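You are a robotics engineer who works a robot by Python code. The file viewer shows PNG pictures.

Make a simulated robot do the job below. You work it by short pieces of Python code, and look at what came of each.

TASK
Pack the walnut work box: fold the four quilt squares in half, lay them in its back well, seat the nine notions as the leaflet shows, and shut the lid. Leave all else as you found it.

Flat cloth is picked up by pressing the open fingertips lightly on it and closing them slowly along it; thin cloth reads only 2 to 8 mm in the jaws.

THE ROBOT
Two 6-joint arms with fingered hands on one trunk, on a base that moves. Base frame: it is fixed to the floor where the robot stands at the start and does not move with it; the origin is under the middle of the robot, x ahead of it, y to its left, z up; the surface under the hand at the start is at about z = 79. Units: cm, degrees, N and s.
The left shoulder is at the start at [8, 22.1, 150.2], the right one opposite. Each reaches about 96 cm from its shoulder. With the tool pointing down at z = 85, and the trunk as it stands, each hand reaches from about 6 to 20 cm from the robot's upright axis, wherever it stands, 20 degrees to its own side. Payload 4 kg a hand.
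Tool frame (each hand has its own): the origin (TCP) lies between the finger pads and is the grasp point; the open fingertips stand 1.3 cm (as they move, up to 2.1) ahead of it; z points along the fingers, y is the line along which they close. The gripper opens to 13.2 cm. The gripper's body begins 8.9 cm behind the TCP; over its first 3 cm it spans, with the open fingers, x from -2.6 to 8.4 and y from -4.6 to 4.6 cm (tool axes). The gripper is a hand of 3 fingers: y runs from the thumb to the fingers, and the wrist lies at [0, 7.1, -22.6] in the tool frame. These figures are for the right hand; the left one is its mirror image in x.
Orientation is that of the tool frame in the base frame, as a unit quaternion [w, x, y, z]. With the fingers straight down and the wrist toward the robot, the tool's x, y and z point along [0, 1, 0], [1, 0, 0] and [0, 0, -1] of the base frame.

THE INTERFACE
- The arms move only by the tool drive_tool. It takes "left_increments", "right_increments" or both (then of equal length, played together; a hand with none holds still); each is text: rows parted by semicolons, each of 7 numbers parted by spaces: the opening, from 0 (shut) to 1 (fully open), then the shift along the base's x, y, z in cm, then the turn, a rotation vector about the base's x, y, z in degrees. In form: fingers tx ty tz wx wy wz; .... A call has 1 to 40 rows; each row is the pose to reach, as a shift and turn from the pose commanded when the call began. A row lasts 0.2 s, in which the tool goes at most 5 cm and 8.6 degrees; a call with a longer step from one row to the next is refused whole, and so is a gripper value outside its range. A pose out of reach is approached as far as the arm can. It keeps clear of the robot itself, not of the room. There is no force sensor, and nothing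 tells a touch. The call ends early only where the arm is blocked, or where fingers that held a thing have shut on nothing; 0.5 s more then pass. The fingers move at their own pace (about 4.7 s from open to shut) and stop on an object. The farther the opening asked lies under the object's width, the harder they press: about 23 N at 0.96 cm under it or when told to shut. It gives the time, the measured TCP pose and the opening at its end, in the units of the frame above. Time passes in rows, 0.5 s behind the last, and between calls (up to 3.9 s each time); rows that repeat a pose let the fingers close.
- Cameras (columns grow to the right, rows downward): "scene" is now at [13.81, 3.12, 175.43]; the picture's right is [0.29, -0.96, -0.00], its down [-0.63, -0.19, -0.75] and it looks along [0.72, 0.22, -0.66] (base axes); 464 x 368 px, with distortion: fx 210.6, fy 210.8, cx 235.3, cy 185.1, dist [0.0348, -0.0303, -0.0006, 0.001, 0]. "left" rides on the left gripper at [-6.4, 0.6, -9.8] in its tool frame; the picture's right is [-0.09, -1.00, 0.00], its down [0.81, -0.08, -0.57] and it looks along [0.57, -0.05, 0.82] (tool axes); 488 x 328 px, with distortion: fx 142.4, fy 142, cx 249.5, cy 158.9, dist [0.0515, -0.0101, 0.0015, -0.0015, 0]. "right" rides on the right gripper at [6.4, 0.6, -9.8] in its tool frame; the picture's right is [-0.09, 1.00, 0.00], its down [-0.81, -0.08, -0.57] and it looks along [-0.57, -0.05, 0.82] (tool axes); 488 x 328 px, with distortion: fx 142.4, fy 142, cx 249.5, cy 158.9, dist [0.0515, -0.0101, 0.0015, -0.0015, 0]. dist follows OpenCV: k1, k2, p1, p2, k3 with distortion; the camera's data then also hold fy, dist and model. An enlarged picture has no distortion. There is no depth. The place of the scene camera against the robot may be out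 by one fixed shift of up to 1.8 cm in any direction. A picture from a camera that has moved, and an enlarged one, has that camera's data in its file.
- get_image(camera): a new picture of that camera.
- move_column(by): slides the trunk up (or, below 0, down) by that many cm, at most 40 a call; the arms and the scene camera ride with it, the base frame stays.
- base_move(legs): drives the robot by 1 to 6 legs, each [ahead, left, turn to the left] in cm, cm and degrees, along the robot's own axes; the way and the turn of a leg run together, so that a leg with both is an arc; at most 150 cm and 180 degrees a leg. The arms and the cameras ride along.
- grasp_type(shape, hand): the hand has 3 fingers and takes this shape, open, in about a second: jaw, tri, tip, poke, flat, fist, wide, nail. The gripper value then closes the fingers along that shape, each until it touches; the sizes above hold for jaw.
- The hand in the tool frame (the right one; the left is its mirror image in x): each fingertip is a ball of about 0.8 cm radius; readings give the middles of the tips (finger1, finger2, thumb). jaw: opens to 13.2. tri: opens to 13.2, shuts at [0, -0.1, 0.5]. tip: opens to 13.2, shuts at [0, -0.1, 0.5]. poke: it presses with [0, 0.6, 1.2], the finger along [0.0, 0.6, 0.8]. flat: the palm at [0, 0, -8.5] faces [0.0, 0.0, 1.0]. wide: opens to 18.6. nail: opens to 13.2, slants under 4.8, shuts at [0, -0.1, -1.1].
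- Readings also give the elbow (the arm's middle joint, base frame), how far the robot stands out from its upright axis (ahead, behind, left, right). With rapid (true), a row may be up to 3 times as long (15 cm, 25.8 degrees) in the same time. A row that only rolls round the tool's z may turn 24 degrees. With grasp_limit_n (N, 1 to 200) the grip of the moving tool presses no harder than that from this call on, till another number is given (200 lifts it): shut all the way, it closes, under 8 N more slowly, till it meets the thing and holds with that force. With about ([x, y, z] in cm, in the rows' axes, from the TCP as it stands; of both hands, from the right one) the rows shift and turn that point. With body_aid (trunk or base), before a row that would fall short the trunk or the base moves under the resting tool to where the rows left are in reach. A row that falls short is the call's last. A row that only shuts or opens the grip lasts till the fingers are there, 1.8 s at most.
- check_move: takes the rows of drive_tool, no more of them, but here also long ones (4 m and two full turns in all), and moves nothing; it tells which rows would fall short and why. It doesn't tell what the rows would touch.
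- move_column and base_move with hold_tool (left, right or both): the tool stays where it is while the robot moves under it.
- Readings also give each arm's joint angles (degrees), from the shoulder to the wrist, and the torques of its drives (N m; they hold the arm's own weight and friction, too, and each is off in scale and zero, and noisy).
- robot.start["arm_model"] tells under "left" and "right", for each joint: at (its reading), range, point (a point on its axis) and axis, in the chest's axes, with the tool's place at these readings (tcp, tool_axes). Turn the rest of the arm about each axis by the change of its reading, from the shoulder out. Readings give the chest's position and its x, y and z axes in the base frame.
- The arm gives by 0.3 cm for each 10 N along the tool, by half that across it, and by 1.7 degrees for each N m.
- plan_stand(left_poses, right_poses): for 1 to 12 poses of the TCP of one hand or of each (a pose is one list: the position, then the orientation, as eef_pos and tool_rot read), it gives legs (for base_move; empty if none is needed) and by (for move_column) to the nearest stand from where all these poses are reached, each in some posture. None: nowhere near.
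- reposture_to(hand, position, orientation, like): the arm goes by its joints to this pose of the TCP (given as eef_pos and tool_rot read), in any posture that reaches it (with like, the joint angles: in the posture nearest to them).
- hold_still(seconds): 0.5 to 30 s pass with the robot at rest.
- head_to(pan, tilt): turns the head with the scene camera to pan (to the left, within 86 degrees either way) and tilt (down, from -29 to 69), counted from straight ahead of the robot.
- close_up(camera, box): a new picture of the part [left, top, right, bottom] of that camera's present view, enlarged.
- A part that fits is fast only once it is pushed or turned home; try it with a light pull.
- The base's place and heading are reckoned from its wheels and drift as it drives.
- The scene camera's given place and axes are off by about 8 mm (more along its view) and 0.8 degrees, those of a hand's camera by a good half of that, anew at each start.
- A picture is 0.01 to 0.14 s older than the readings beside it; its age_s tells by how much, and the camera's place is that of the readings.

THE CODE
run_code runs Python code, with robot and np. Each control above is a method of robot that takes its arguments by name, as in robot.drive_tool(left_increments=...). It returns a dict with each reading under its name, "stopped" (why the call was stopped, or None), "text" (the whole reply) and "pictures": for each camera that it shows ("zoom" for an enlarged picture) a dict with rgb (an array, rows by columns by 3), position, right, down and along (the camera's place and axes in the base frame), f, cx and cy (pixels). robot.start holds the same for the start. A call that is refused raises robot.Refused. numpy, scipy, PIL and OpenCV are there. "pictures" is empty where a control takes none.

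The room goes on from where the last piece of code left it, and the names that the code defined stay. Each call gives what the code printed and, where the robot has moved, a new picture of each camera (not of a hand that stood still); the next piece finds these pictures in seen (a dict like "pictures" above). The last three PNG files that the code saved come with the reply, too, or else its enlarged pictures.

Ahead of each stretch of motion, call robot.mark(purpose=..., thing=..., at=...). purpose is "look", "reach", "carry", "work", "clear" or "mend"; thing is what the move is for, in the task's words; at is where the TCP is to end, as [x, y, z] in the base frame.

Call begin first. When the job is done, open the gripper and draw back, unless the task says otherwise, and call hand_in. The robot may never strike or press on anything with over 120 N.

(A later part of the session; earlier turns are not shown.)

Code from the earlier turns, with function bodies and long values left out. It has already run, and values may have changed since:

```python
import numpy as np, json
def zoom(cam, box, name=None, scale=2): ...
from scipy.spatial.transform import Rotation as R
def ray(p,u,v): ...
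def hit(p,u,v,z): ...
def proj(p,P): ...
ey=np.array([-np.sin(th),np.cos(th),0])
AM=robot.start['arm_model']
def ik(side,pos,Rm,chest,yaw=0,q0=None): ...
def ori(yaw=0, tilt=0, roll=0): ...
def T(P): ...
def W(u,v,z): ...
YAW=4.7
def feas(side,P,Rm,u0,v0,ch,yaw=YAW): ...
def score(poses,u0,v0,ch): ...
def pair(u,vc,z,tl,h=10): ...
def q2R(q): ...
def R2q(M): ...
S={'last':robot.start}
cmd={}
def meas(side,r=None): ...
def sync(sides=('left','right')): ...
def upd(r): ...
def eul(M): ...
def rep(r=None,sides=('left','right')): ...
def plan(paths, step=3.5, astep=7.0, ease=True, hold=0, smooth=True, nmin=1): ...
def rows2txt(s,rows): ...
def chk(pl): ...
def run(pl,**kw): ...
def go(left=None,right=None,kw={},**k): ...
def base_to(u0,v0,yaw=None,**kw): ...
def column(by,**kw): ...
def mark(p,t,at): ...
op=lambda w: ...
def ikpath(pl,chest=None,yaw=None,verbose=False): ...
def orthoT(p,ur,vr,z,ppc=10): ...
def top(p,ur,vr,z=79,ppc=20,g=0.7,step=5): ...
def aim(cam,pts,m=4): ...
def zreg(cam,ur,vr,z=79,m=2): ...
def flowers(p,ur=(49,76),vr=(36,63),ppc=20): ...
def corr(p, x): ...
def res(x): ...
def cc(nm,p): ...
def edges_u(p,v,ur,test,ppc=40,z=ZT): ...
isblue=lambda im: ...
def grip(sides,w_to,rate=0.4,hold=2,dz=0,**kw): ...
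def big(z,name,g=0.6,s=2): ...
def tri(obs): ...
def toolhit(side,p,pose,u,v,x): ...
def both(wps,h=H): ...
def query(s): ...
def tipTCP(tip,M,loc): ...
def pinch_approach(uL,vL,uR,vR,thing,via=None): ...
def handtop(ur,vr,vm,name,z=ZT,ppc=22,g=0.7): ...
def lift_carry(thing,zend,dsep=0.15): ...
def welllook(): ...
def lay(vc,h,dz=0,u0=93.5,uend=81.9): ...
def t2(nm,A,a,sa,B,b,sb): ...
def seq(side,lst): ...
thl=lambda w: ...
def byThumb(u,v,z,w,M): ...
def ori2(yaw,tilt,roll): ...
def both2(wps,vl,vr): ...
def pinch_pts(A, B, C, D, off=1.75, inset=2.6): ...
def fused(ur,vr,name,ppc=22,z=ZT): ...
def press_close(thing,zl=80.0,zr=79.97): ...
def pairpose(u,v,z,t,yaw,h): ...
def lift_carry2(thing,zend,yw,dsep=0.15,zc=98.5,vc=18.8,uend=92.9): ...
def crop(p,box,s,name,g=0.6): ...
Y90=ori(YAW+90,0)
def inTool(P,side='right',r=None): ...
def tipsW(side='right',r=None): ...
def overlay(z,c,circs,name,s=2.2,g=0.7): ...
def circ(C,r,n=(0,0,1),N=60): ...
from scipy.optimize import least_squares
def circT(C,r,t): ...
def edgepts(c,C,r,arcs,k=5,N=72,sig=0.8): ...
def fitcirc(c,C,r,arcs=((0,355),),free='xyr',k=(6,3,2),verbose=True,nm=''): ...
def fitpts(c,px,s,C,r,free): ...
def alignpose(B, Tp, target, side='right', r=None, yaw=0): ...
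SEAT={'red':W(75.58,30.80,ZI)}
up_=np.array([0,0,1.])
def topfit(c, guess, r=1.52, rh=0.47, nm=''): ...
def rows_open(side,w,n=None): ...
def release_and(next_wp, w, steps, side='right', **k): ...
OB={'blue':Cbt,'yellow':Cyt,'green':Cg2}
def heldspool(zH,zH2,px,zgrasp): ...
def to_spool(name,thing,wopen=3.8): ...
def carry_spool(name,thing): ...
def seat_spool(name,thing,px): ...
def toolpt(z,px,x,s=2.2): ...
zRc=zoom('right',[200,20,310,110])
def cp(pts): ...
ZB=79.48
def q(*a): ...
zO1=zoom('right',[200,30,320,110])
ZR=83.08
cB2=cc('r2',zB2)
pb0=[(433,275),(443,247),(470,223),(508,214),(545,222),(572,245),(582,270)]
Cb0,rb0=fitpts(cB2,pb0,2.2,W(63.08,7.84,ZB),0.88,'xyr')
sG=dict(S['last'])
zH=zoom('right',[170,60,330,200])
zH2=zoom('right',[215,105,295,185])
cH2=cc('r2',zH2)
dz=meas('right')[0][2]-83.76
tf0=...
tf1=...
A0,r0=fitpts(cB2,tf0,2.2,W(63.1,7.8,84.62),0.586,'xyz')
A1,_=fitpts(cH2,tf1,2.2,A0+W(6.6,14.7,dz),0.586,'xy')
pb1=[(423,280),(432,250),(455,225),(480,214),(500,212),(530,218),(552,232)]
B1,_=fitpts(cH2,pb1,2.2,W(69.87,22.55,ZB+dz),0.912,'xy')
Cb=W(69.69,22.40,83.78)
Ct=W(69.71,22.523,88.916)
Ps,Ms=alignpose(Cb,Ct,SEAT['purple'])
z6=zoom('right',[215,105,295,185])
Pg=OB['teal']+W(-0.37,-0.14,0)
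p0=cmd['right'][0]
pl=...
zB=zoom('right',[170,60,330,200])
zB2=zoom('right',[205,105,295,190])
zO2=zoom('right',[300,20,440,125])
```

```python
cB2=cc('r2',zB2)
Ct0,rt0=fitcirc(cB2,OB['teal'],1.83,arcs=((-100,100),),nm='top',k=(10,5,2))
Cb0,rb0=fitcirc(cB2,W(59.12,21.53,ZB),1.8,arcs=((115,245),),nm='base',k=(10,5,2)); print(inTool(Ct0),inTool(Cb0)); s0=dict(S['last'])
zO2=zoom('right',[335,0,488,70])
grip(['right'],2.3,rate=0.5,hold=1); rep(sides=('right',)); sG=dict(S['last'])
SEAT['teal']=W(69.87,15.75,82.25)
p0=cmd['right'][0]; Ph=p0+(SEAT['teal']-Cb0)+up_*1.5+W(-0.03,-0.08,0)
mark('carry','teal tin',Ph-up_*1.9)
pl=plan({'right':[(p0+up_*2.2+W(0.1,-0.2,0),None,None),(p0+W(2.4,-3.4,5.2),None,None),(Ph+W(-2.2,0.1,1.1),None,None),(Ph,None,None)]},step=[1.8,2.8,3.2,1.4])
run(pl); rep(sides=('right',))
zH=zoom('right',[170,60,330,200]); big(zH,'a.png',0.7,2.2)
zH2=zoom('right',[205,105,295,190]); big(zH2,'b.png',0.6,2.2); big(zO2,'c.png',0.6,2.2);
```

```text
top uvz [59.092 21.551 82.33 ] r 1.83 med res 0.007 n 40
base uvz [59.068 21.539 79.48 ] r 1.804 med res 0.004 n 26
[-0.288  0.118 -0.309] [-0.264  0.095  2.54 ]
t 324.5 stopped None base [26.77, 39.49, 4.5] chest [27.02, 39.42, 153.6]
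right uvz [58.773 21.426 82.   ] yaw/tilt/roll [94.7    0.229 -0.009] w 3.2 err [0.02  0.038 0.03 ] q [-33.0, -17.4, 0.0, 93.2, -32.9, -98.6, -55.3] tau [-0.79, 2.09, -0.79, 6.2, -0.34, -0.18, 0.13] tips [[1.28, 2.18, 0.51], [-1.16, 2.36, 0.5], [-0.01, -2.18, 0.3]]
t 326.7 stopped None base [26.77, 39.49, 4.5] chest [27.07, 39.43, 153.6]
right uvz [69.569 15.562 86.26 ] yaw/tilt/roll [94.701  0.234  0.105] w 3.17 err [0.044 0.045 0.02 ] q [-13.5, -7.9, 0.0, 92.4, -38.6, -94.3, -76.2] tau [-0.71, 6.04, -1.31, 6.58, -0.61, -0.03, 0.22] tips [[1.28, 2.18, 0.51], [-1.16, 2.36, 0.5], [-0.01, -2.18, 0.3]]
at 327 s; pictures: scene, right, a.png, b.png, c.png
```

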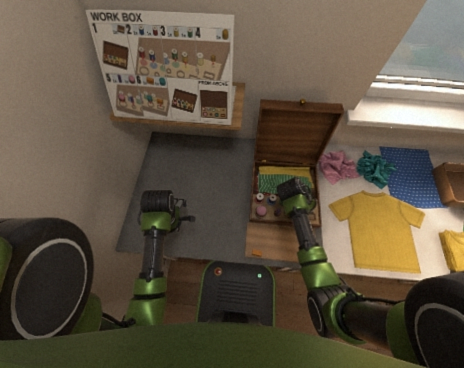

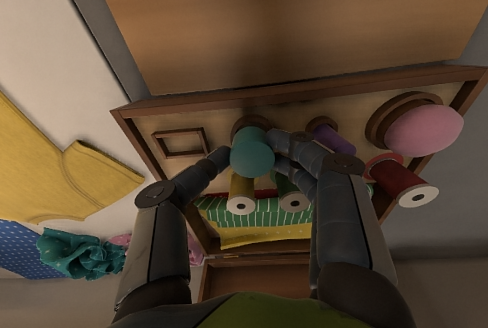

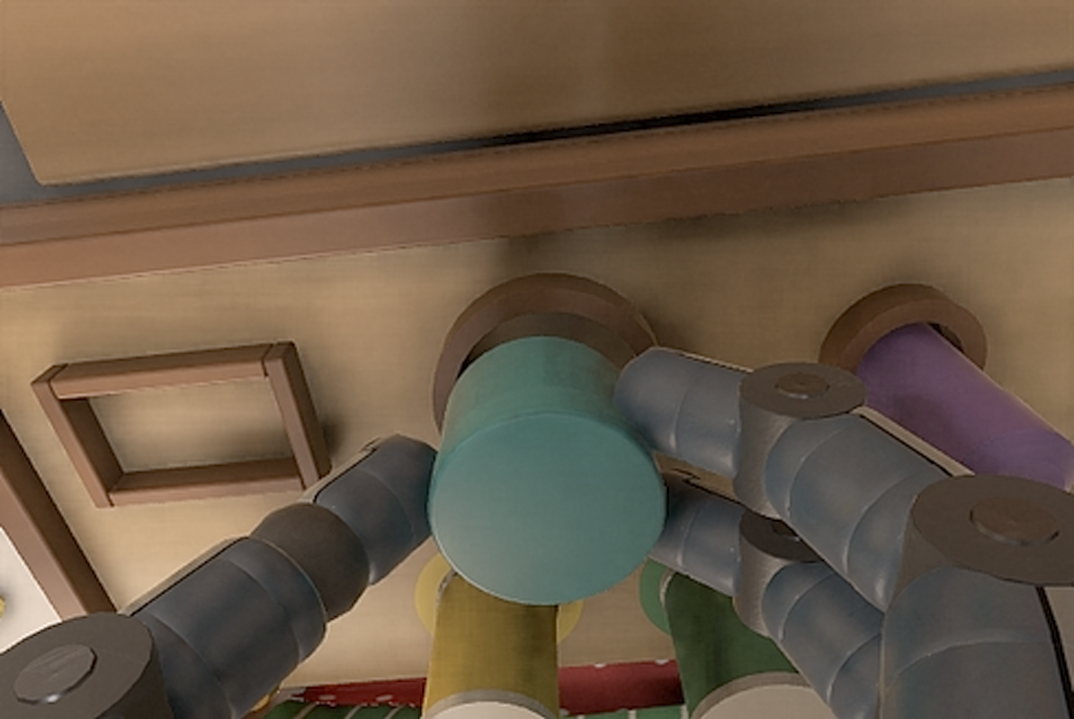

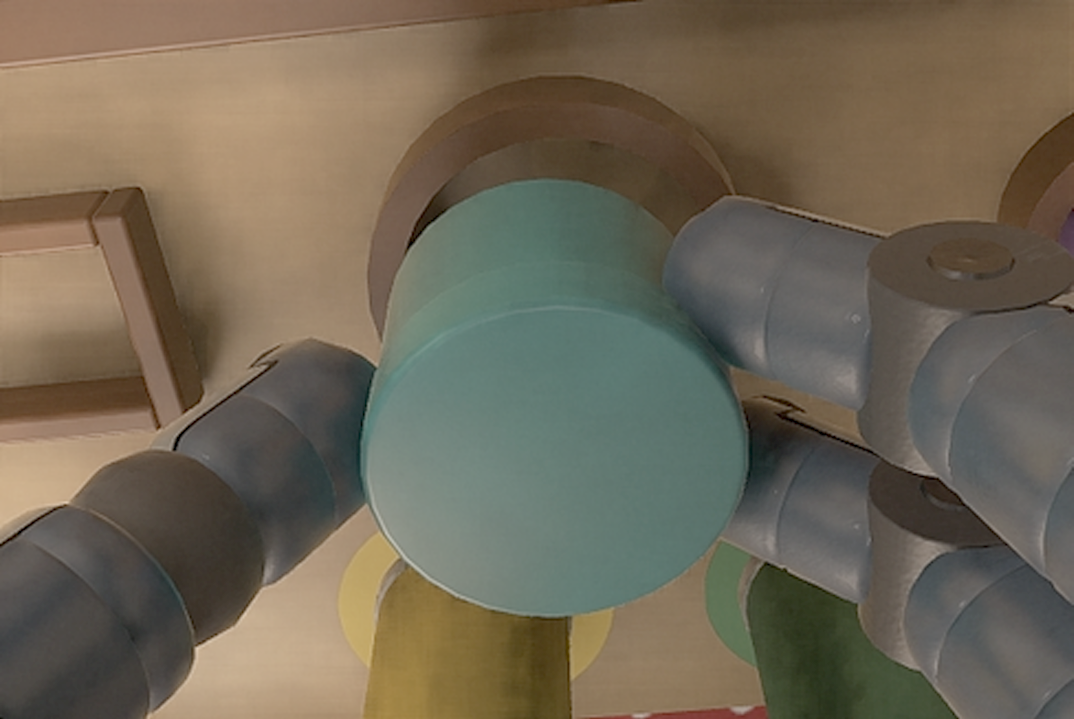

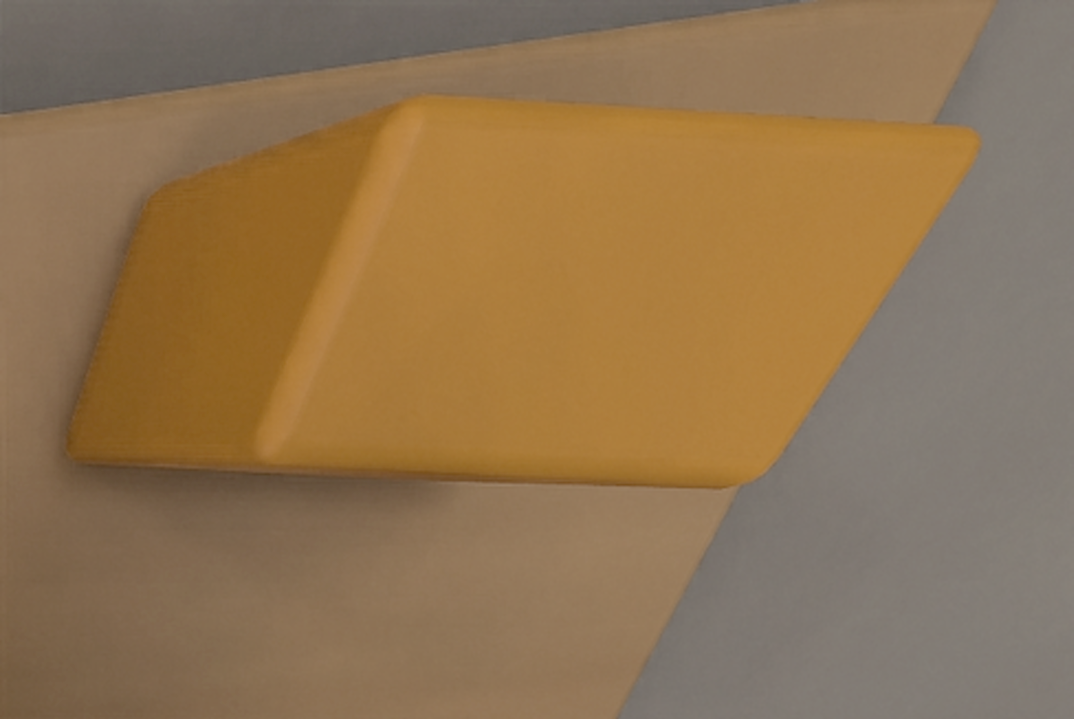

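```python
cH2=cc('r2',zH2); dz=meas('right')[0][2]-meas('right',s0)[0][2]; p,M=meas('right')
Ct,rt=fitcirc(cH2,p+M@np.array([-0.45,0.12,-0.31]),1.83,arcs=((-100,100),),nm='top',k=(14,6,2))
Cb,rb=fitcirc(cH2,p+M@np.array([-0.45,0.05,2.54]),1.804,arcs=((125,245),),free='xy',nm='base',k=(12,5,2)); print(inTool(Ct),inTool(Cb))
Cr,_=fitpts(cH2,[(410,240),(430,200),(465,168),(510,146),(555,138),(600,143),(645,161),(680,188),(697,210)],2.2,SEAT['teal']+up_*0.83,1.89,'xy')
overlay(zH2,cH2,[(circ(Cr,1.89),(0,255,0)),(circ(Cb,rb),(0,255,255)),(circ(Ct,rt),(255,255,0))],'b.png',g=0.6)
tgt=(Cr+SEAT['teal'])/2; tgt[2]=82.25
Ps,Ms=alignpose(Cb,Ct,tgt); dl=T(Ps-cmd['right'][0]); print(dl,eul(Ms))
zFr=zoom('right',[135,110,225,175]); sFr=dict(S['last'])
assert np.hypot(dl[0],dl[1])<0.4 and np.linalg.norm((Cr-SEAT['teal'])[:2])<0.1
mark('carry','teal tin',Ps-up_*0.4)
pl=plan({'right':[(Ps+up_*1.2,Ms,None),(Ps+up_*0.5,None,None),(Ps-up_*0.4,None,None)]},step=[0.45,0.36,0.46],smooth=False,ease=False)
run(pl); rep(sides=('right',)); print('rise over grasp height',meas('right')[0][2]-meas('right',sG)[0][2])
z6=zoom('right',[205,105,295,190]); big(z6,'a.png',0.6,2.2);
```

```text
top uvz [70.043 15.632 86.57 ] r 1.855 med res 0.013 n 40
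base uvz [69.986 15.594 83.719] r 1.804 med res 0.004 n 24
[-0.473  0.071 -0.31 ] [-0.422  0.022  2.54 ]
[69.886 15.775 83.08 ] 1.89 res [-0.016  0.005 -0.001  0.005  0.009  0.    -0.006 -0.004 -0.005]
lean deg 1.38
[-0.159  0.135 -1.479] [94.692  0.765 -1.147]
t 328.0 stopped None base [26.77, 39.49, 4.5] chest [26.97, 39.44, 153.61]
right uvz [69.477 15.66  84.65 ] yaw/tilt/roll [94.808  0.878 -0.954] w 3.17 err [0.113 0.014 0.289] q [-13.3, -8.1, 0.0, 89.9, -38.1, -91.1, -73.9] tau [0.03, 4.23, -0.93, 5.21, 0.17, 0.29, 0.21] tips [[1.28, 2.18, 0.51], [-1.19, 2.25, 0.51], [-0.01, -2.18, 0.3]]
rise over grasp height 2.6500000000000057
at 328 s; pictures: scene, right, b.png, a.png
```

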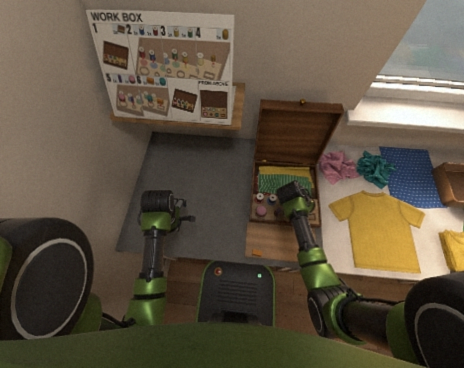

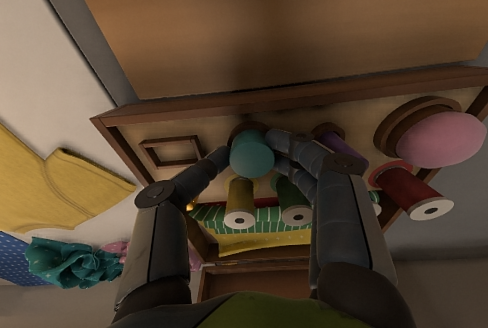

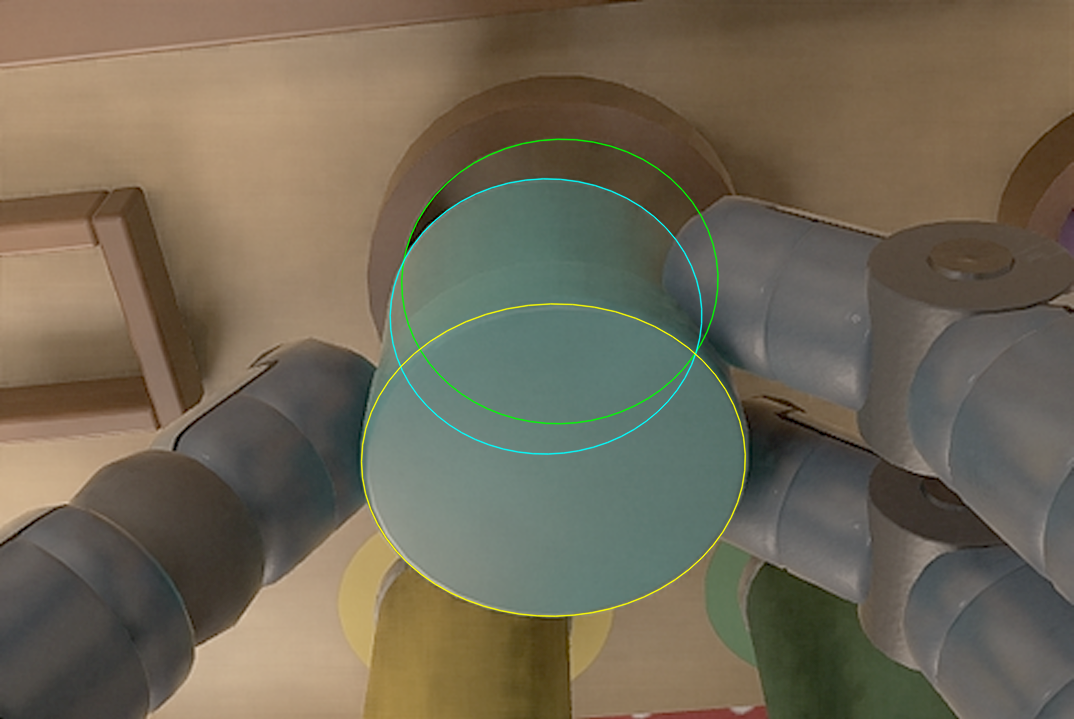

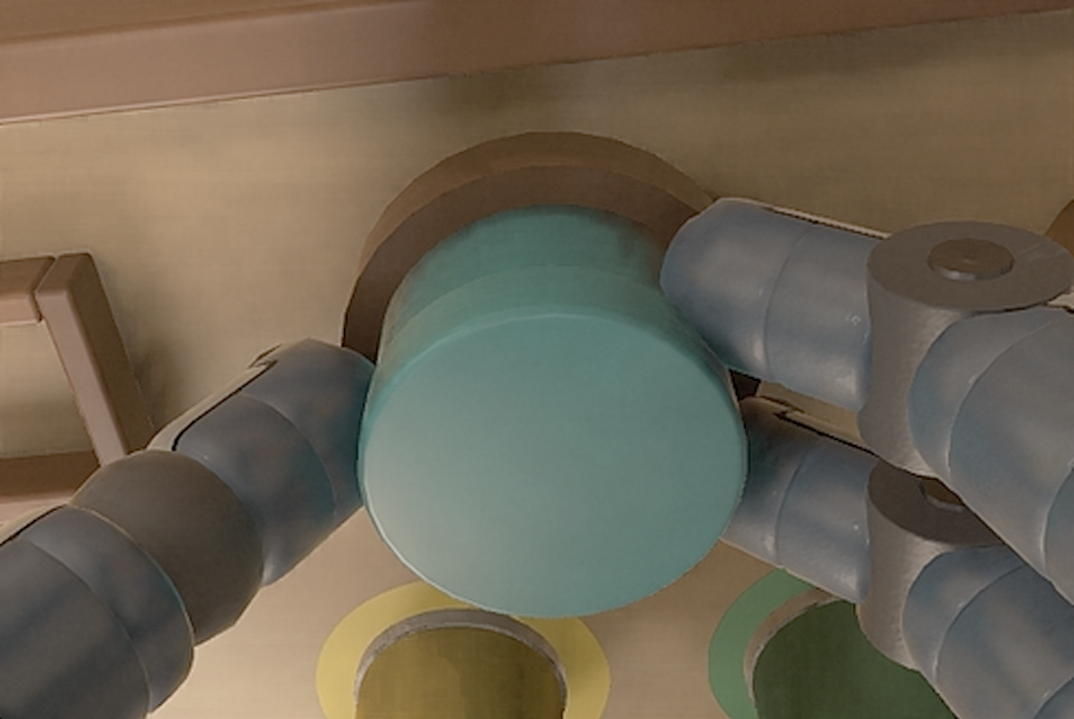

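```python
cO1=cc('r2',zO1); cO2=cc('r2',zO2)
def line_pts(c,px,z,s=2.2): return np.array([T(hit(c,(a+0.5)/s-0.5,(b+0.5)/s-0.5,z)) for a,b in px])
for z in (82.1,82.3):
    print('z',z)
    print('near edge',line_pts(cO1,[(230,174),(800,202)],z)[:,:2],line_pts(cO2,[(440,97),(950,125)],z)[:,:2])
    print('far edge',line_pts(cO1,[(250,537),(750,560)],z)[:,:2],line_pts(cO2,[(450,478),(710,486)],z)[:,:2])
    print('right end',line_pts(cO1,[(187,220),(202,500)],z)[:,:2])
    print('left end',line_pts(cO1,[(837,240),(790,520)],z)[:,:2],line_pts(cO2,[(970,165),(785,450)],z)[:,:2])
print('right foot',line_pts(cO2,[(140,215),(70,430)],ZB)[:,:2])
cRc=cc('r2',zRc)
print('frame inner',line_pts(cRc,[(296,272),(763,213),(757,500),(334,551)],ZR)[:,:2])
print('frame outer',line_pts(cRc,[(232,227),(816,150),(800,539),(298,594)],ZR)[:,:2])
```

```text
z 82.1
near edge [[51.162 28.811]
 [51.63  32.271]] [[51.126 28.973]
 [51.589 32.444]]
far edge [[53.171 28.567]
 [53.654 32.048]] [[53.328 30.05 ]
 [53.576 32.102]]
right end [[51.361 28.504]
 [52.91  28.28 ]]
left end [[51.845 32.512]
 [53.422 32.314]] [[51.811 32.727]
 [53.386 32.533]]
z 82.3
near edge [[51.172 28.836]
 [51.63  32.226]] [[51.151 28.829]
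 [51.606 32.228]]
far edge [[53.14  28.597]
 [53.613 32.007]] [[53.309 29.884]
 [53.552 31.894]]
right end [[51.367 28.535]
 [52.883 28.317]]
left end [[51.841 32.462]
 [53.385 32.268]] [[51.823 32.506]
 [53.366 32.316]]
right foot [[51.305 28.577]
 [52.828 28.381]]
frame inner [[68.782  6.358]
 [68.758 10.427]
 [70.969 10.447]
 [71.023  6.308]]
frame outer [[68.418  5.868]
 [68.378 10.854]
 [71.354 10.879]
 [71.378  5.88 ]]
at 328 s; pictures: none, as the robot has not moved
```

```python
OB['orange']=W(52.38,30.41,82.4); SEAT['orange']=W(69.88,8.37,82.25)
L=S['last']; ch=L['chest position']; hd=L['robot x, y, heading'][2]
print(AM['right']['range'])
for y0 in (0,180):
    for nm,P,yw in (('pick',W(52.38,30.41,82.0),-7.7),('pick+4',W(52.38,30.41,86.0),-7.7),('mid',W(62,18,88.5),-3),('hover',W(69.88,8.37,86.5),0.4),('seat',W(69.88,8.37,84.7),0.4)):
        qq,e,pts=ik('right',P,ori(YAW+y0+yw,0),ch,hd,q0=L['right_joint angles']); print(y0,nm,round(e,2),qq)
for nm,P,yw in (('pick',W(52.38,30.41,82.0),-7.7),('pick+4',W(52.38,30.41,86.0),-7.7),('mid',W(62,18,88.5),-3),('hover',W(69.88,8.37,86.5),0.4),('seat',W(69.88,8.37,84.7),0.4)):
    qq,e,pts=ik('left',P,ori(YAW+yw,0),ch,hd,q0=L['left_joint angles']); print('left',nm,round(e,2),qq)
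```

```text
[[-107.0, 107.0], [-66.0, 124.0], [0.0, 0.0], [2.0, 147.0], [-164.0, 164.0], [-115.0, 115.0], [-172.0, 172.0]]
0 pick 0.0 [ -33.901  -15.12     0.      91.066   26.431 -106.545   42.026]
0 pick+4 0.0 [ -33.885  -16.899    0.      99.452   27.484 -112.444   45.187]
0 mid 5.23 [  -6.197  -13.937    0.      96.662    6.337 -115.      10.542]
0 hover 3.64 [   9.783    2.915    0.      76.709   -7.481 -115.     -11.834]
0 seat 2.2 [   9.557    4.348    0.      73.427   -7.28  -115.     -11.274]
180 pick 0.0 [-64.913 -26.562   0.     99.101 -42.092 -65.52  -91.893]
180 pick+4 0.0 [-64.869 -28.7     0.    107.429 -40.425 -70.148 -96.334]
180 mid 0.0 [ -11.287  -30.42     0.     112.629  -12.976  -44.038 -159.692]
180 hover 5.41 [   1.293  -18.68     0.     100.49   -10.554  -41.343 -172.   ]
180 seat 5.27 [   1.6    -17.883    0.      96.79   -10.698  -38.46  -172.   ]
left pick 0.0 [ -53.741    0.849    0.      75.538   28.855 -104.717   46.523]
left pick+4 0.0 [ -53.72    -0.988    0.      84.531   29.978 -110.962   50.194]
left mid 0.0 [ -52.773   24.715    0.      54.314   30.84  -105.205   51.166]
left hover 4.95 [-52.34   48.597   0.     12.118  31.005 -82.901  42.679]
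left seat 5.83 [-52.401  47.377   0.     12.129  31.095 -81.009  41.871]
at 328 s; pictures: none, as the robot has not moved
```

```python
for tl in (8,10,12):
    for nm,P,yw in (('pick',W(52.38,30.41,82.0),-7.7),('pick+4',W(52.38,30.41,86.0),-7.7),('mid',W(60,14,86.8),-3),('wall',W(66,8.6,87.2),0.4),('hover',W(69.88,8.37,86.3),0.4),('seat',W(69.88,8.37,84.7),0.4)):
        qq,e,pts=ik('right',P,ori(YAW+yw,tl),ch,hd,q0=[-20,-10,0,90,10,-105,20]); print(tl,nm,round(e,2),qq)
zL=aim('scene',[W(92,0,80),W(92,37,80),W(108,0,116),W(108,37,116),W(100,0,116)]); big(zL,'a.png',0.7,2.4)
zK=aim('scene',[W(100,14,110),W(100,24,110),W(108,14,116),W(108,24,116)],m=2); big(zK,'b.png',0.7,1.8);
```

```text
8 pick 0.0 [-39.008 -18.87    0.     95.342  23.044 -99.167  45.617]
8 pick+4 0.0 [ -38.987  -20.592    0.     103.542   23.588 -105.126   48.218]
8 mid 0.91 [   2.319  -18.09     0.     102.199    0.262 -115.       0.536]
8 wall 1.45 [  11.218   -8.529    0.      94.048   -6.907 -115.     -13.25 ]
8 hover 0.81 [  10.226   -1.751    0.      86.194   -6.351 -115.     -12.024]
8 seat 0.0 [  10.1     -0.772    0.      83.288   -6.235 -114.16   -11.639]
10 pick 0.0 [-40.466 -19.732   0.     96.188  22.115 -97.223  46.725]
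10 pick+4 0.0 [ -40.443  -21.456    0.     104.362   22.549 -103.199   49.193]
10 mid 0.1 [   2.314  -18.594    0.     103.518    0.25  -115.       0.537]
10 wall 0.69 [  11.348   -9.22     0.      95.66    -6.595 -115.     -13.285]
10 hover 0.1 [  10.355   -2.644    0.      88.136   -6.065 -115.     -12.08 ]
10 seat 0.0 [  10.342   -2.064    0.      84.903   -5.942 -112.497  -11.76 ]
12 pick 0.0 [-42.001 -20.558   0.     96.944  21.145 -95.252  47.934]
12 pick+4 0.0 [ -41.977  -22.291    0.     105.099   21.475 -101.245   50.268]
12 mid 0.0 [   2.299  -19.75     0.     104.628    0.238 -113.1      0.545]
12 wall 0.0 [  11.508   -9.919    0.      97.157   -6.28  -114.796  -13.343]
12 hover 0.0 [  10.593   -3.847    0.      89.669   -5.751 -113.483  -12.185]
12 seat 0.0 [  10.596   -3.34     0.      86.418   -5.641 -110.753  -11.894]
at 328 s; pictures: a.png, b.png
```

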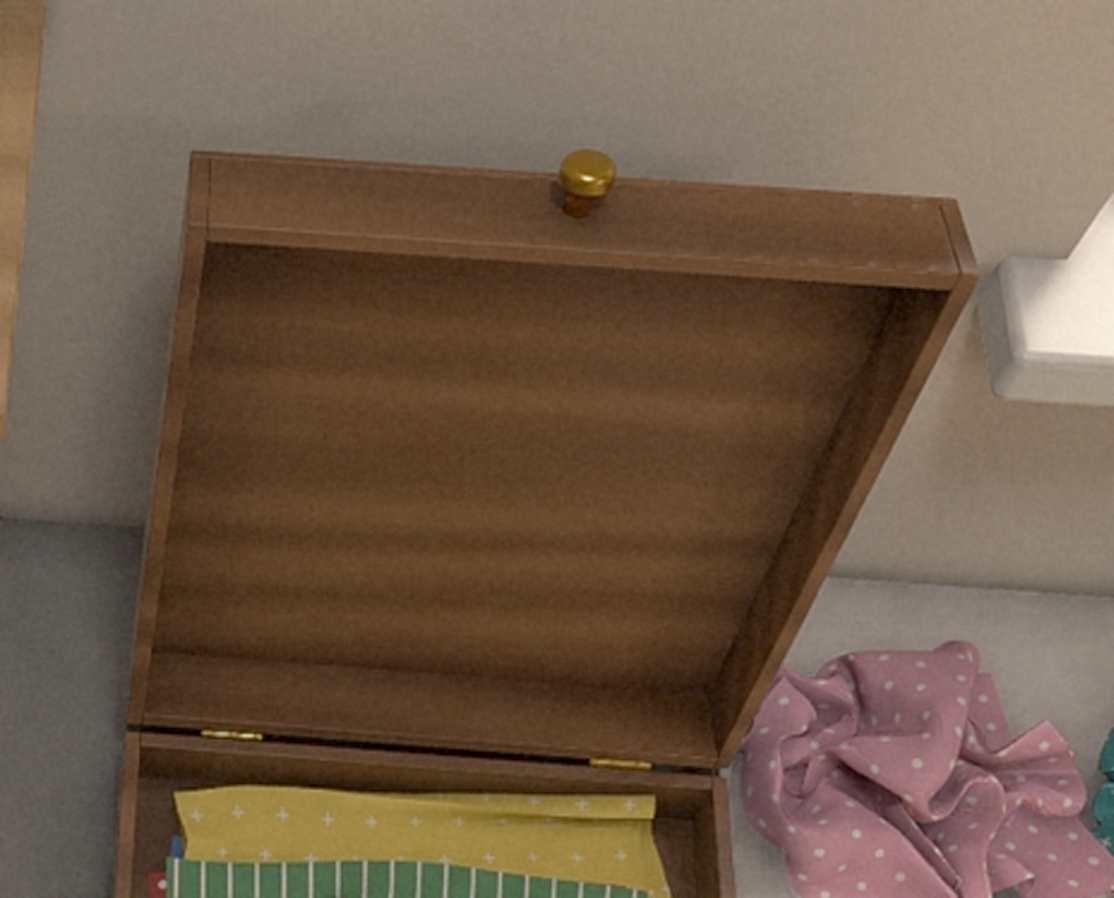

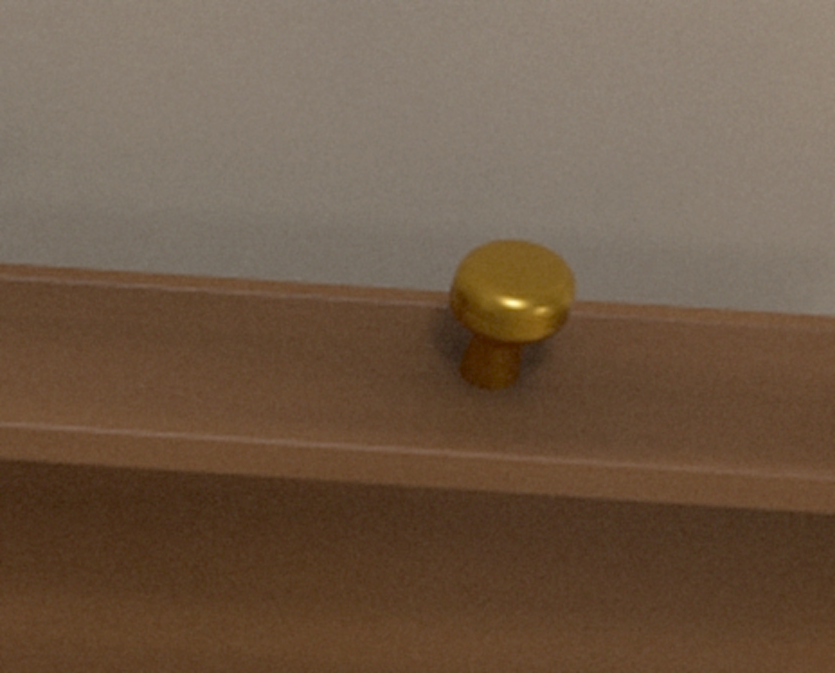

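```python
cL=cc('scene',zL); cKn=cc('scene',zK)
def onv(c,px,s,v):
    d=ray(c,px[0]/s,px[1]/s); o=np.array(c['position']); return T(o+d*(v-o@ey)/(d@ey))
print('cam',T(cL['position']))
for nm,px_,v in (('hinge R',(620,764),8.5),('rim R top',(977,275),3.15),('outer R top',(957,200),3.15),('rim R bottom',(722,765),3.15)):
    print(nm,onv(cL,px_,2.4,v))
for z in (83.3,83.6): print('hinges',T(hit(cL,620/2.4,764/2.4,z)),T(hit(cL,232/2.4,735/2.4,z)))
print('knob top',onv(cKn,(514,278),1.8,18.7),'knob foot',onv(cKn,(490,368),1.8,18.7))
def lidpose(th,t,H=(95.9,83.5),s=31.7,h=2.3,v=18.7):
    a=np.array([-np.cos(np.radians(th)),np.sin(np.radians(th))]); n=np.array([np.sin(np.radians(th)),np.cos(np.radians(th))])
    k=np.array(H)+s*a+h*n
    M=R.from_rotvec(-np.radians(t)*ey).as_matrix()@Y90
    return W(k[0],v,k[1])-M@np.array([0,0.15,0.45]),M
for dzc in (0,5):
    qq=[-10,20,0,60,-30,-100,-70]
    for th in (101,85,70,55,40,25,10,0):
        t=8+(101-th)/101*60; P,M=lidpose(th,t)
        qq,e,pts=ik('right',P,M,np.array(ch)+[0,0,dzc],hd,q0=qq); print(dzc,th,round(t),T(P).round(1),round(e,2),qq.round(0),'wrist',T(pts[5]).round(0),'elbow',T(pts[3]).round(0))
print({k:v for k,v in L.items() if 'stand' in k or 'out' in k})
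```

```text
cam [ 40.759  37.925 173.915]
hinge R [96.491  8.5   82.825]
rim R top [102.176   3.15  112.569]
outer R top [106.803   3.15  111.915]
rim R bottom [97.046  3.15  82.667]
hinges [96.201  8.653 83.3  ] [95.983 28.762 83.3  ]
hinges [96.017  8.75  83.6  ] [95.8   28.792 83.6  ]
knob top [105.216  18.7   113.738] knob foot [104.637  18.7   112.103]
0 101 8 [104.1  18.5 114.6] 0.0 [ -10.   48.    0.   57.  -42. -102.  -88.] wrist [101.  26. 137.] elbow [ 67.  20. 131.]
0 85 18 [ 95.3  18.6 115.7] 0.0 [ -12.   28.    0.   94.  -45. -108.  -92.] wrist [ 88.  26. 137.] elbow [ 58.  19. 122.]
0 70 26 [ 87.   18.5 114.5] 0.0 [ -15.   11.    0.  115.  -47. -106.  -87.] wrist [ 77.  26. 135.] elbow [ 48.  18. 118.]
0 55 35 [ 79.3  18.5 111.2] 0.0 [-21.  -7.   0. 127. -50. -98. -74.] wrist [ 66.  26. 130.] elbow [ 37.  15. 116.]
0 40 44 [ 72.8  18.5 106. ] 0.0 [-29. -24.   0. 128. -55. -88. -51.] wrist [ 57.  26. 122.] elbow [ 27.   9. 118.]
0 25 53 [67.8 18.5 99.3] 0.0 [-42. -33.   0. 117. -63. -85. -21.] wrist [ 50.  26. 113.] elbow [ 24.   3. 120.]
0 10 62 [64.7 18.5 91.5] 0.0 [-57. -32.   0.  97. -67. -90.   8.] wrist [ 45.  26. 102.] elbow [ 28.   1. 120.]
0 0 68 [63.8 18.5 86. ] 0.0 [-64. -26.   0.  78. -67. -92.  26.] wrist [43. 26. 94.] elbow [ 32.   3. 118.]
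5 101 8 [104.1  18.5 114.6] 0.0 [-10.  47.   0.  51. -41. -96. -83.] wrist [101.  26. 137.] elbow [ 67.  20. 136.]
5 85 18 [ 95.3  18.6 115.7] 0.0 [ -12.   25.    0.   89.  -44. -103.  -87.] wrist [ 88.  26. 137.] elbow [ 57.  19. 126.]
5 70 26 [ 87.   18.5 114.5] 0.0 [ -15.    8.    0.  110.  -46. -100.  -81.] wrist [ 77.  26. 135.] elbow [ 46.  17. 122.]
5 55 35 [ 79.3  18.5 111.2] 0.0 [-21. -10.   0. 120. -49. -92. -67.] wrist [ 66.  26. 130.] elbow [ 35.  14. 121.]
5 40 44 [ 72.8  18.5 106. ] 0.0 [-29. -25.   0. 119. -56. -84. -44.] wrist [ 57.  26. 122.] elbow [ 27.   9. 123.]
5 25 53 [67.8 18.5 99.3] 0.0 [-42. -31.   0. 107. -64. -82. -15.] wrist [ 50.  26. 113.] elbow [ 25.   4. 125.]
5 10 62 [64.7 18.5 91.5] 0.0 [-57. -28.   0.  85. -67. -87.  15.] wrist [ 45.  26. 102.] elbow [ 30.   3. 124.]
5 0 68 [63.8 18.5 86. ] 0.0 [-64. -19.   0.  62. -67. -88.  34.] wrist [43. 26. 94.] elbow [ 34.   7. 122.]
{'stands out': [44.0, 29.0, 30.0, 31.0], "left joints allow a turn about the tool's z of": [160.0, -20.0], "right joints allow a turn about the tool's z of": [50.0, -80.0], 'right hand out of reach, approached as far as the arm can': 'row 6 (row 6: joint 5 at its end (1 is at the shoulder); short by 1.7 cm and 1.0 degrees)'}
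at 328 s; pictures: none, as the robot has not moved
```

```python
mark('clear','teal tin',cmd['right'][0]+up_*5)
grip(['right'],4.2,rate=2,hold=0,dz=0.25); rep(sides=('right',))
column(5.0); rep()
Mo=ori(YAW-7.7,7)
Pg=W(52.05,30.43,0)-Mo@np.array([0,0,0.42]); Pg[2]=81.95
p0=cmd['right'][0]
pl=plan({'right':[(W(63,20,89.6),ori(YAW+55,3),None),(Pg+W(1.3,-1.5,5.0),ori(YAW+3,6.5),op(3.4)),(Pg+up_*2.8,Mo,None),(Pg,None,None)]},step=[3.5,3.5,2,1.3],astep=7.8)
ikpath(pl); print(len(pl['right']),chk(pl))
```

```text
t 328.8 stopped None base [26.77, 39.49, 4.6] chest [27.07, 39.41, 153.59]
right uvz [69.447 15.662 84.62 ] yaw/tilt/roll [94.808  0.878 -0.954] w 3.9 err [0.083 0.014 0.009] q [-13.4, -8.1, 0.0, 90.0, -38.0, -91.2, -73.9] tau [-1.52, 4.99, -0.05, 6.83, -0.37, 0.11, 0.08] tips [[1.22, 2.56, 0.48], [-1.22, 2.86, 0.44], [0.0, -2.61, 0.32]]
t 329.9 stopped None base [26.77, 39.49, 4.5] chest [27.05, 39.42, 158.6]
left uvz [63.013 62.005 98.94 ] yaw/tilt/roll [ 4.735 27.925  0.242] w 3.94 err [0. 0. 0.] q [7.5, -27.0, 0.0, 121.3, -1.9, -106.1, -7.9] tau [0.97, -1.96, 1.5, 6.63, 0.25, -0.02, 0.1] tips [[-1.25, 2.83, 0.52], [1.14, 2.85, 0.44], [0.0, -2.91, 0.43]]
right uvz [69.407 15.666 89.59 ] yaw/tilt/roll [94.808  0.878 -0.954] w 4.16 err [0. 0. 0.] q [-13.4, -8.2, 0.0, 90.0, -38.1, -91.2, -73.8] tau [-0.84, 6.09, -0.13, 7.25, -0.45, -0.15, 0.13] tips [[1.19, 2.83, 0.45], [-1.22, 2.86, 0.44], [0.04, -3.0, 0.37]]
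right maxerr 0.38 rows bad [6 7] pitch -115.0 -92.0 elbow min 83.6 last [-39.118 -15.7     0.     83.599  23.457 -91.966  42.384]
16 every row is in reach
right fingertips at the last pose, as now bent (base frame): [[52.3, 35.6, 81.9], [52.1, 33.3, 81.9], [46.4, 34.8, 81.2]]
at 330 s; pictures: scene, right, left
```

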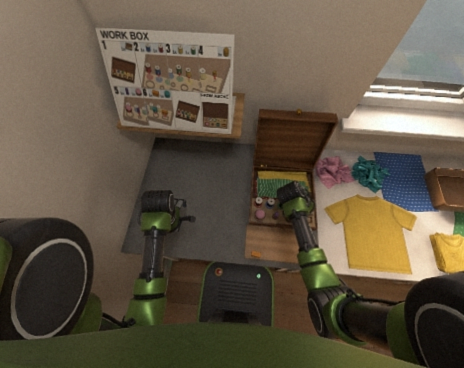

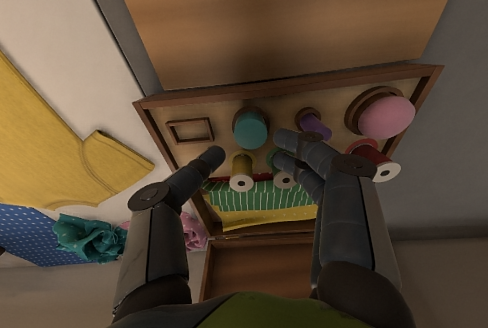

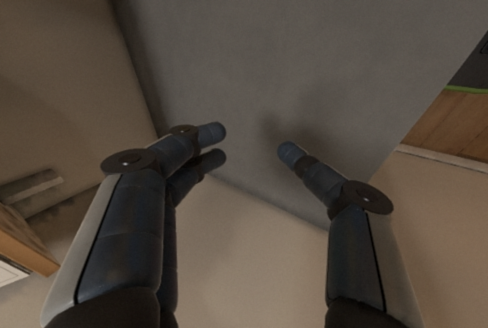

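```python
zHg=zoom('right',[195,215,275,270]); big(zHg,'b.png',0.6,2.2)
zAll=zoom('right',[150,70,430,215]); big(zAll,'c.png',0.7,2.4)
pl=plan({'right':[(W(62,20.5,88.8),ori(YAW+55,7),None),(Pg+W(1.3,-1.5,4.8),ori(YAW+3,8),op(3.4)),(Pg+up_*2.8,Mo,None),(Pg,None,None)]},step=[3.5,3.5,2,1.3],astep=7.8)
ikpath(pl)
mark('reach','orange block',Pg)
run(pl); rep(sides=('right',))
zB2=zoom('right',[190,95,310,195]); big(zB2,'a.png',0.6,2.2); s0=dict(S['last'])
```

```text
right maxerr 0.00 rows bad [] pitch -111.7 -92.0 elbow min 83.6 last [-39.118 -15.7     0.     83.599  23.457 -91.966  42.384]
t 333.6 stopped None base [26.77, 39.49, 4.5] chest [27.02, 39.44, 158.58]
right uvz [52.042 30.468 82.08 ] yaw/tilt/roll [-3.023  7.307 -0.294] w 3.39 err [0.04  0.035 0.13 ] q [-39.8, -16.4, 0.0, 84.7, 23.3, -91.7, 43.5] tau [-0.48, 2.17, -0.2, 5.96, 0.34, -0.06, 0.07] tips [[1.18, 2.5, 0.42], [-1.21, 2.51, 0.46], [0.03, -2.61, 0.34]]
at 334 s; pictures: scene, right, b.png, c.png, a.png
```

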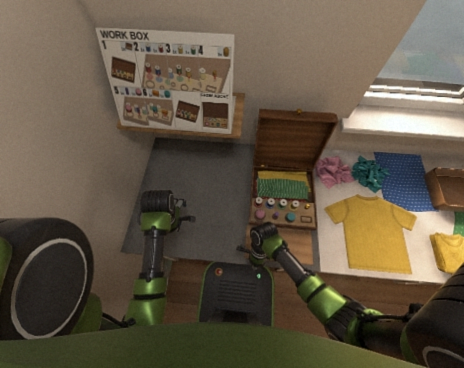

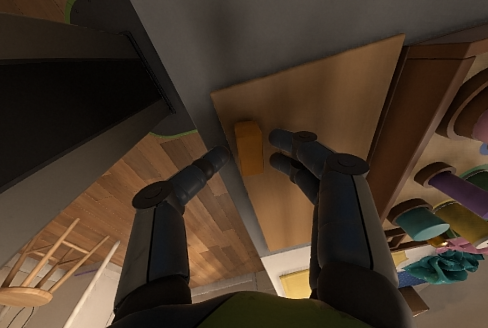

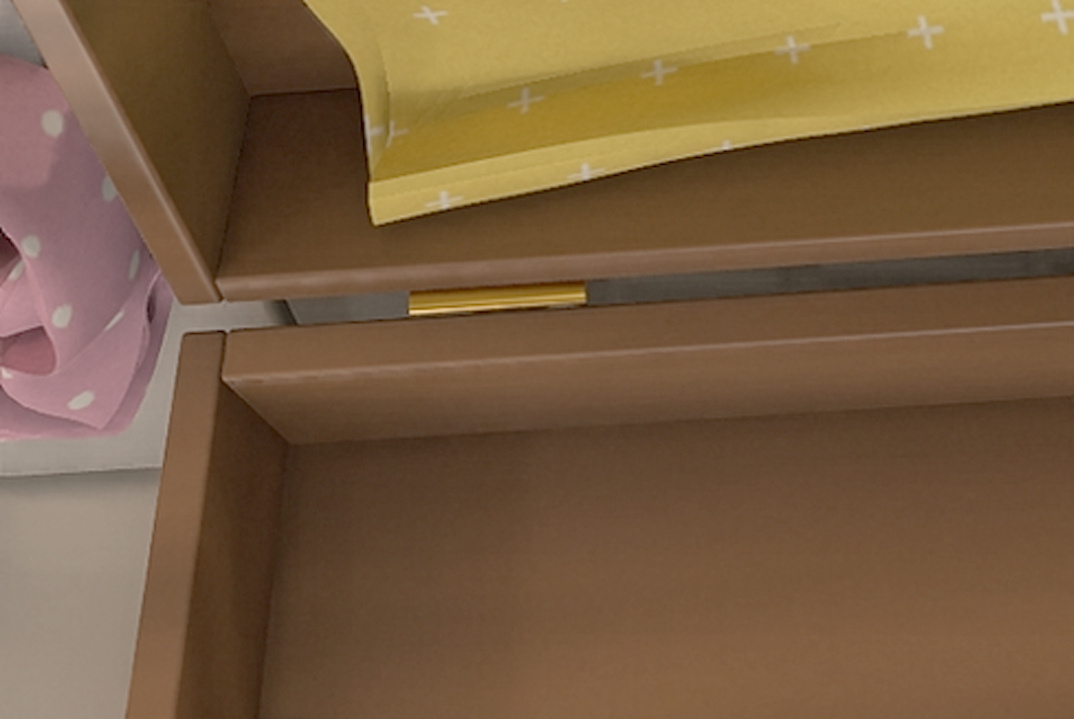

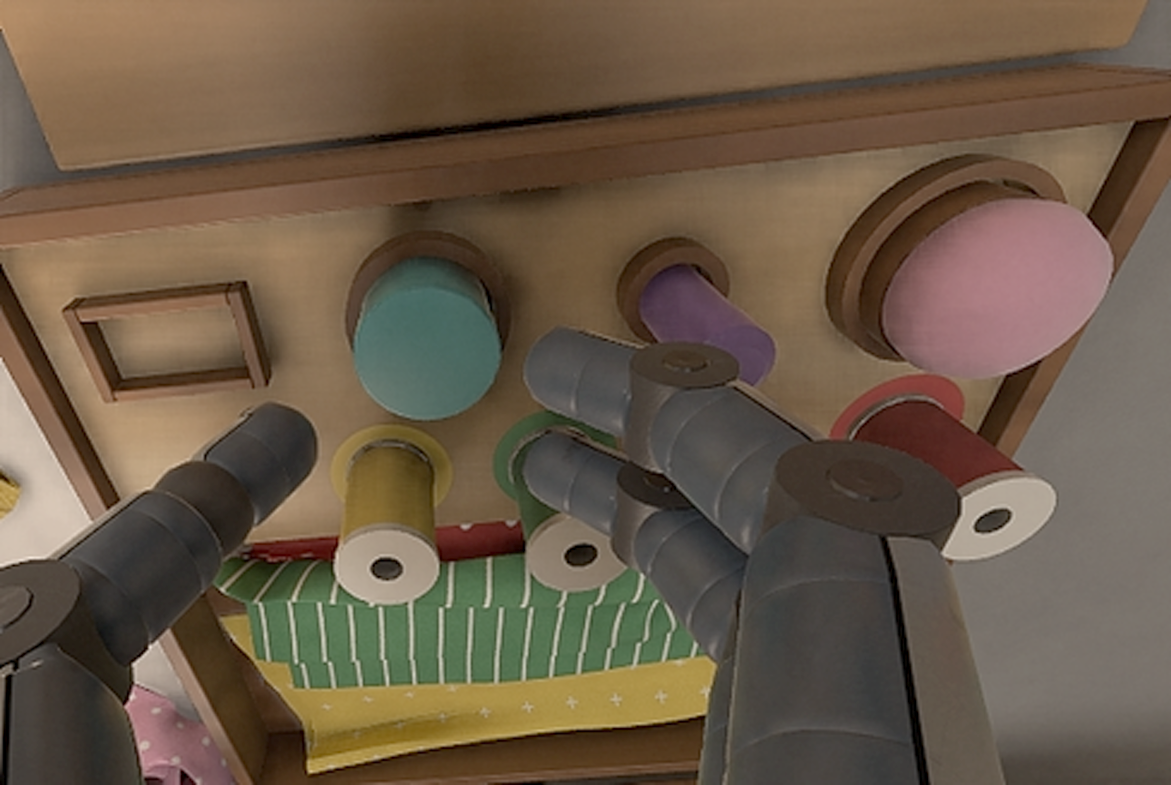

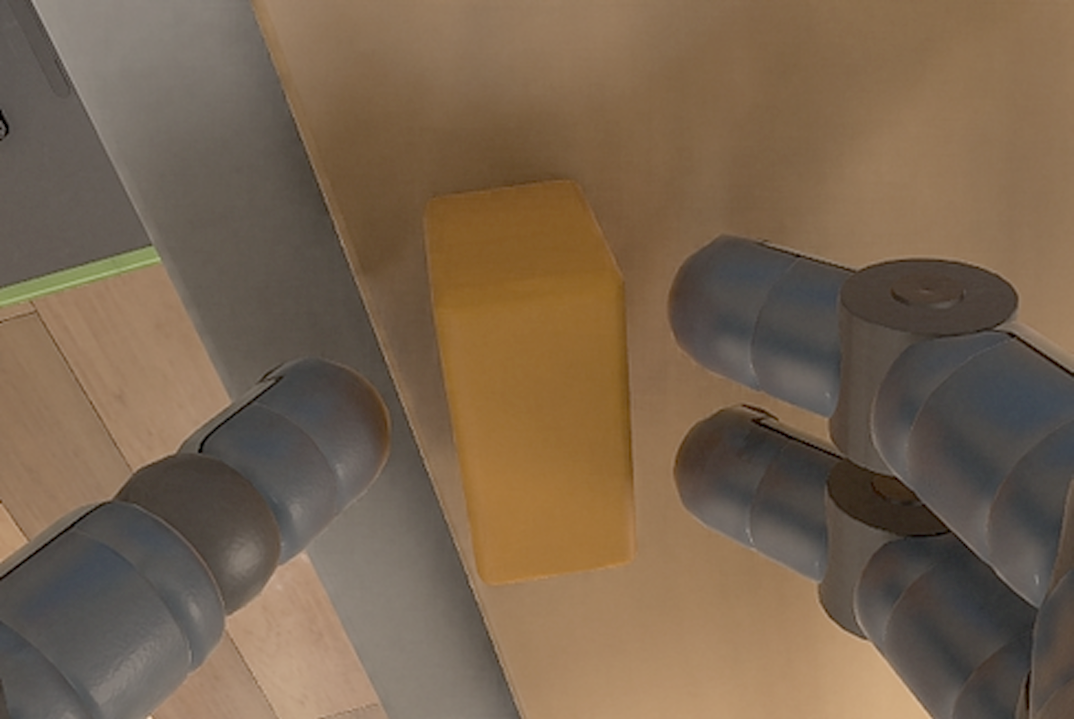

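```python
from scipy.spatial import ConvexHull
def rbox(a,b,h,rr=0.15):
    d=np.array([[x,y,z] for x in (-1,-.5,0,.5,1) for y in (-1,-.5,0,.5,1) for z in (-1,-.5,0,.5,1) if max(abs(x),abs(y),abs(z))==1],float); d/=np.linalg.norm(d,axis=1)[:,None]
    return np.vstack([np.array([sx*(a/2-rr),sy*(b/2-rr),h/2+sz*(h/2-rr)])+rr*d for sx in (-1,1) for sy in (-1,1) for sz in (-1,1)])
def sild(c,pts,px,s):
    qq=(proj(c,pts)+0.5)*s-0.5; E=ConvexHull(qq).equations
    return (np.array(px,float)@E[:,:2].T+E[:,2]).max(1)
def boxpts(x,dims): return np.array(x[:3])+rbox(*dims)@(R.from_rotvec(np.radians([x[3],x[4],0]))*R.from_euler('z',x[5],degrees=True)).as_matrix().T
cB2=cc('r2',zB2)
pxF=[(425,215),(460,440),(480,570),(505,584),(612,566),(635,545),(631,420),(625,290),(600,225),(445,196),(565,181)]
pxO1=[(230,174),(800,202),(250,537),(750,560),(187,220),(202,500),(837,240),(790,520)]
pxO2=[(440,97),(950,125),(970,165),(785,450),(140,215),(70,430),(250,157),(350,118)]
def f(x):
    d=(x[6],x[7],x[8])
    A=boxpts([x[0],x[1],ZB,0,0,x[4]],d); B=boxpts([x[2],x[3],ZB,0,0,x[5]],d)
    return np.r_[sild(cO1,A,pxO1,2.2),sild(cO2,A,pxO2,2.2),sild(cB2,B,pxF,2.2)]
o=OB['orange']; s_=least_squares(f,[o[0],o[1],o[0]-0.3,o[1]-0.3,YAW-7.7,YAW-7.7,2,4,2.95],diff_step=None,loss='soft_l1',f_scale=2)
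x=s_.x; print(T([x[0],x[1],0]),T([x[2],x[3],0]),x[4:],np.round(s_.fun,1)); DIM=tuple(x[6:]); B0=np.array([x[2],x[3],ZB]); yaw0=x[5]
grip(['right'],1.0,rate=0.5,hold=1); rep(sides=('right',)); sG=dict(S['last'])
# seat as this hand turn sees it: the camera's offset turns with the hand
offs=B0-np.array([x[0],x[1],ZB]); print('offset',T(offs))
Q=R.from_euler('z',YAW+0.4-yaw0,degrees=True).as_matrix()
tgt=SEAT['orange']+offs; p0=cmd['right'][0]
Ph=tgt+Q@(p0-B0)+up_*1.6; Mh=Q@cmd['right'][1]
pl=plan({'right':[(p0+up_*2.0+W(0.2,-0.4,0),None,None),(W(55.5,23,86.2),ori(YAW-5,8),None),(W(62.5,11.5,87.3),ori(YAW-0.5,9.5),None),(Ph+W(-2.0,0.3,0.9),ori(YAW+0.4,8.5),None),(Ph,Mh,None)]},step=[1.8,3.5,4,3,1.4])
ikpath(pl); print(T(Ph),eul(Mh))
```

```text
[52.377 30.39   0.   ] [52.072 30.298  0.   ] [-3.056 -3.078  1.992  3.973  2.95 ] [-2.3 -1.6  0.8  2.1 -1.5  0.4 -0.2  2.   2.8  4.6 -1.7  0.6  1.5  0.3 -0.9  2.9 -0.9 -3.8 -2.1 -0.1 -1.2 -2.9 -1.1 -1.1 -0.4  0.4 -1.2]
t 335.6 stopped None base [26.77, 39.49, 4.5] chest [27.02, 39.43, 158.58]
right uvz [52.032 30.469 82.08 ] yaw/tilt/roll [-3.013  7.303 -0.133] w 2.18 err [0.03  0.035 0.13 ] q [-39.8, -16.4, 0.0, 84.7, 23.3, -91.7, 43.4] tau [-0.84, 1.96, -0.89, 6.18, 0.21, -0.21, 0.15] tips [[1.19, 1.66, 0.4], [-1.25, 1.59, 0.51], [0.0, -1.42, 0.22]]
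offset [-0.305 -0.092  0.   ]
right maxerr 0.00 rows bad [] pitch -109.8 -93.5 elbow min 75.6 last [  10.027    0.765    0.      75.619   -6.186 -109.045  -11.008]
[69.483  8.405 86.32 ] [5.178 7.    0.   ]
at 336 s; pictures: scene, right
```

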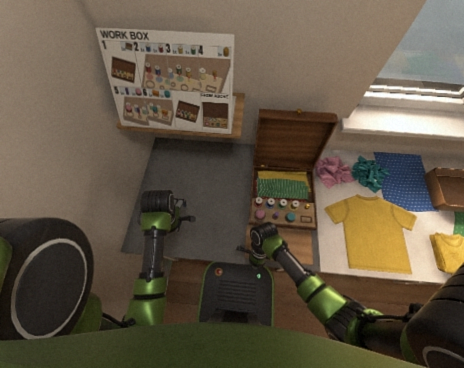

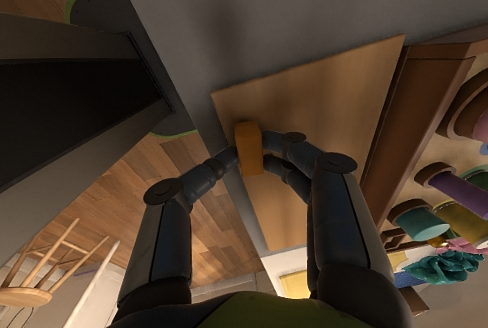

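```python
mark('carry','orange block',Ph-up_*2.0)
run(pl); rep(sides=('right',))
zH2=zoom('right',[205,95,295,190]); big(zH2,'a.png',0.6,2.2)
zHs=aim('scene',[W(64,2,82),W(64,20,82),W(78,2,86),W(78,20,86)]); big(zHs,'b.png',0.7,2.0);
```

```text
t 339.3 stopped None base [26.77, 39.49, 4.5] chest [27.1, 39.4, 158.58]
right uvz [69.457  8.457 86.35 ] yaw/tilt/roll [ 5.026  7.136 -0.151] w 2.18 err [-0.031  0.05   0.03 ] q [10.3, -0.3, 0.0, 77.3, -6.2, -109.3, -10.9] tau [0.22, 7.31, -0.57, 6.83, -0.16, -0.51, 0.02] tips [[1.19, 1.66, 0.4], [-1.25, 1.59, 0.51], [0.0, -1.42, 0.22]]
at 339 s; pictures: scene, right, a.png, b.png
```

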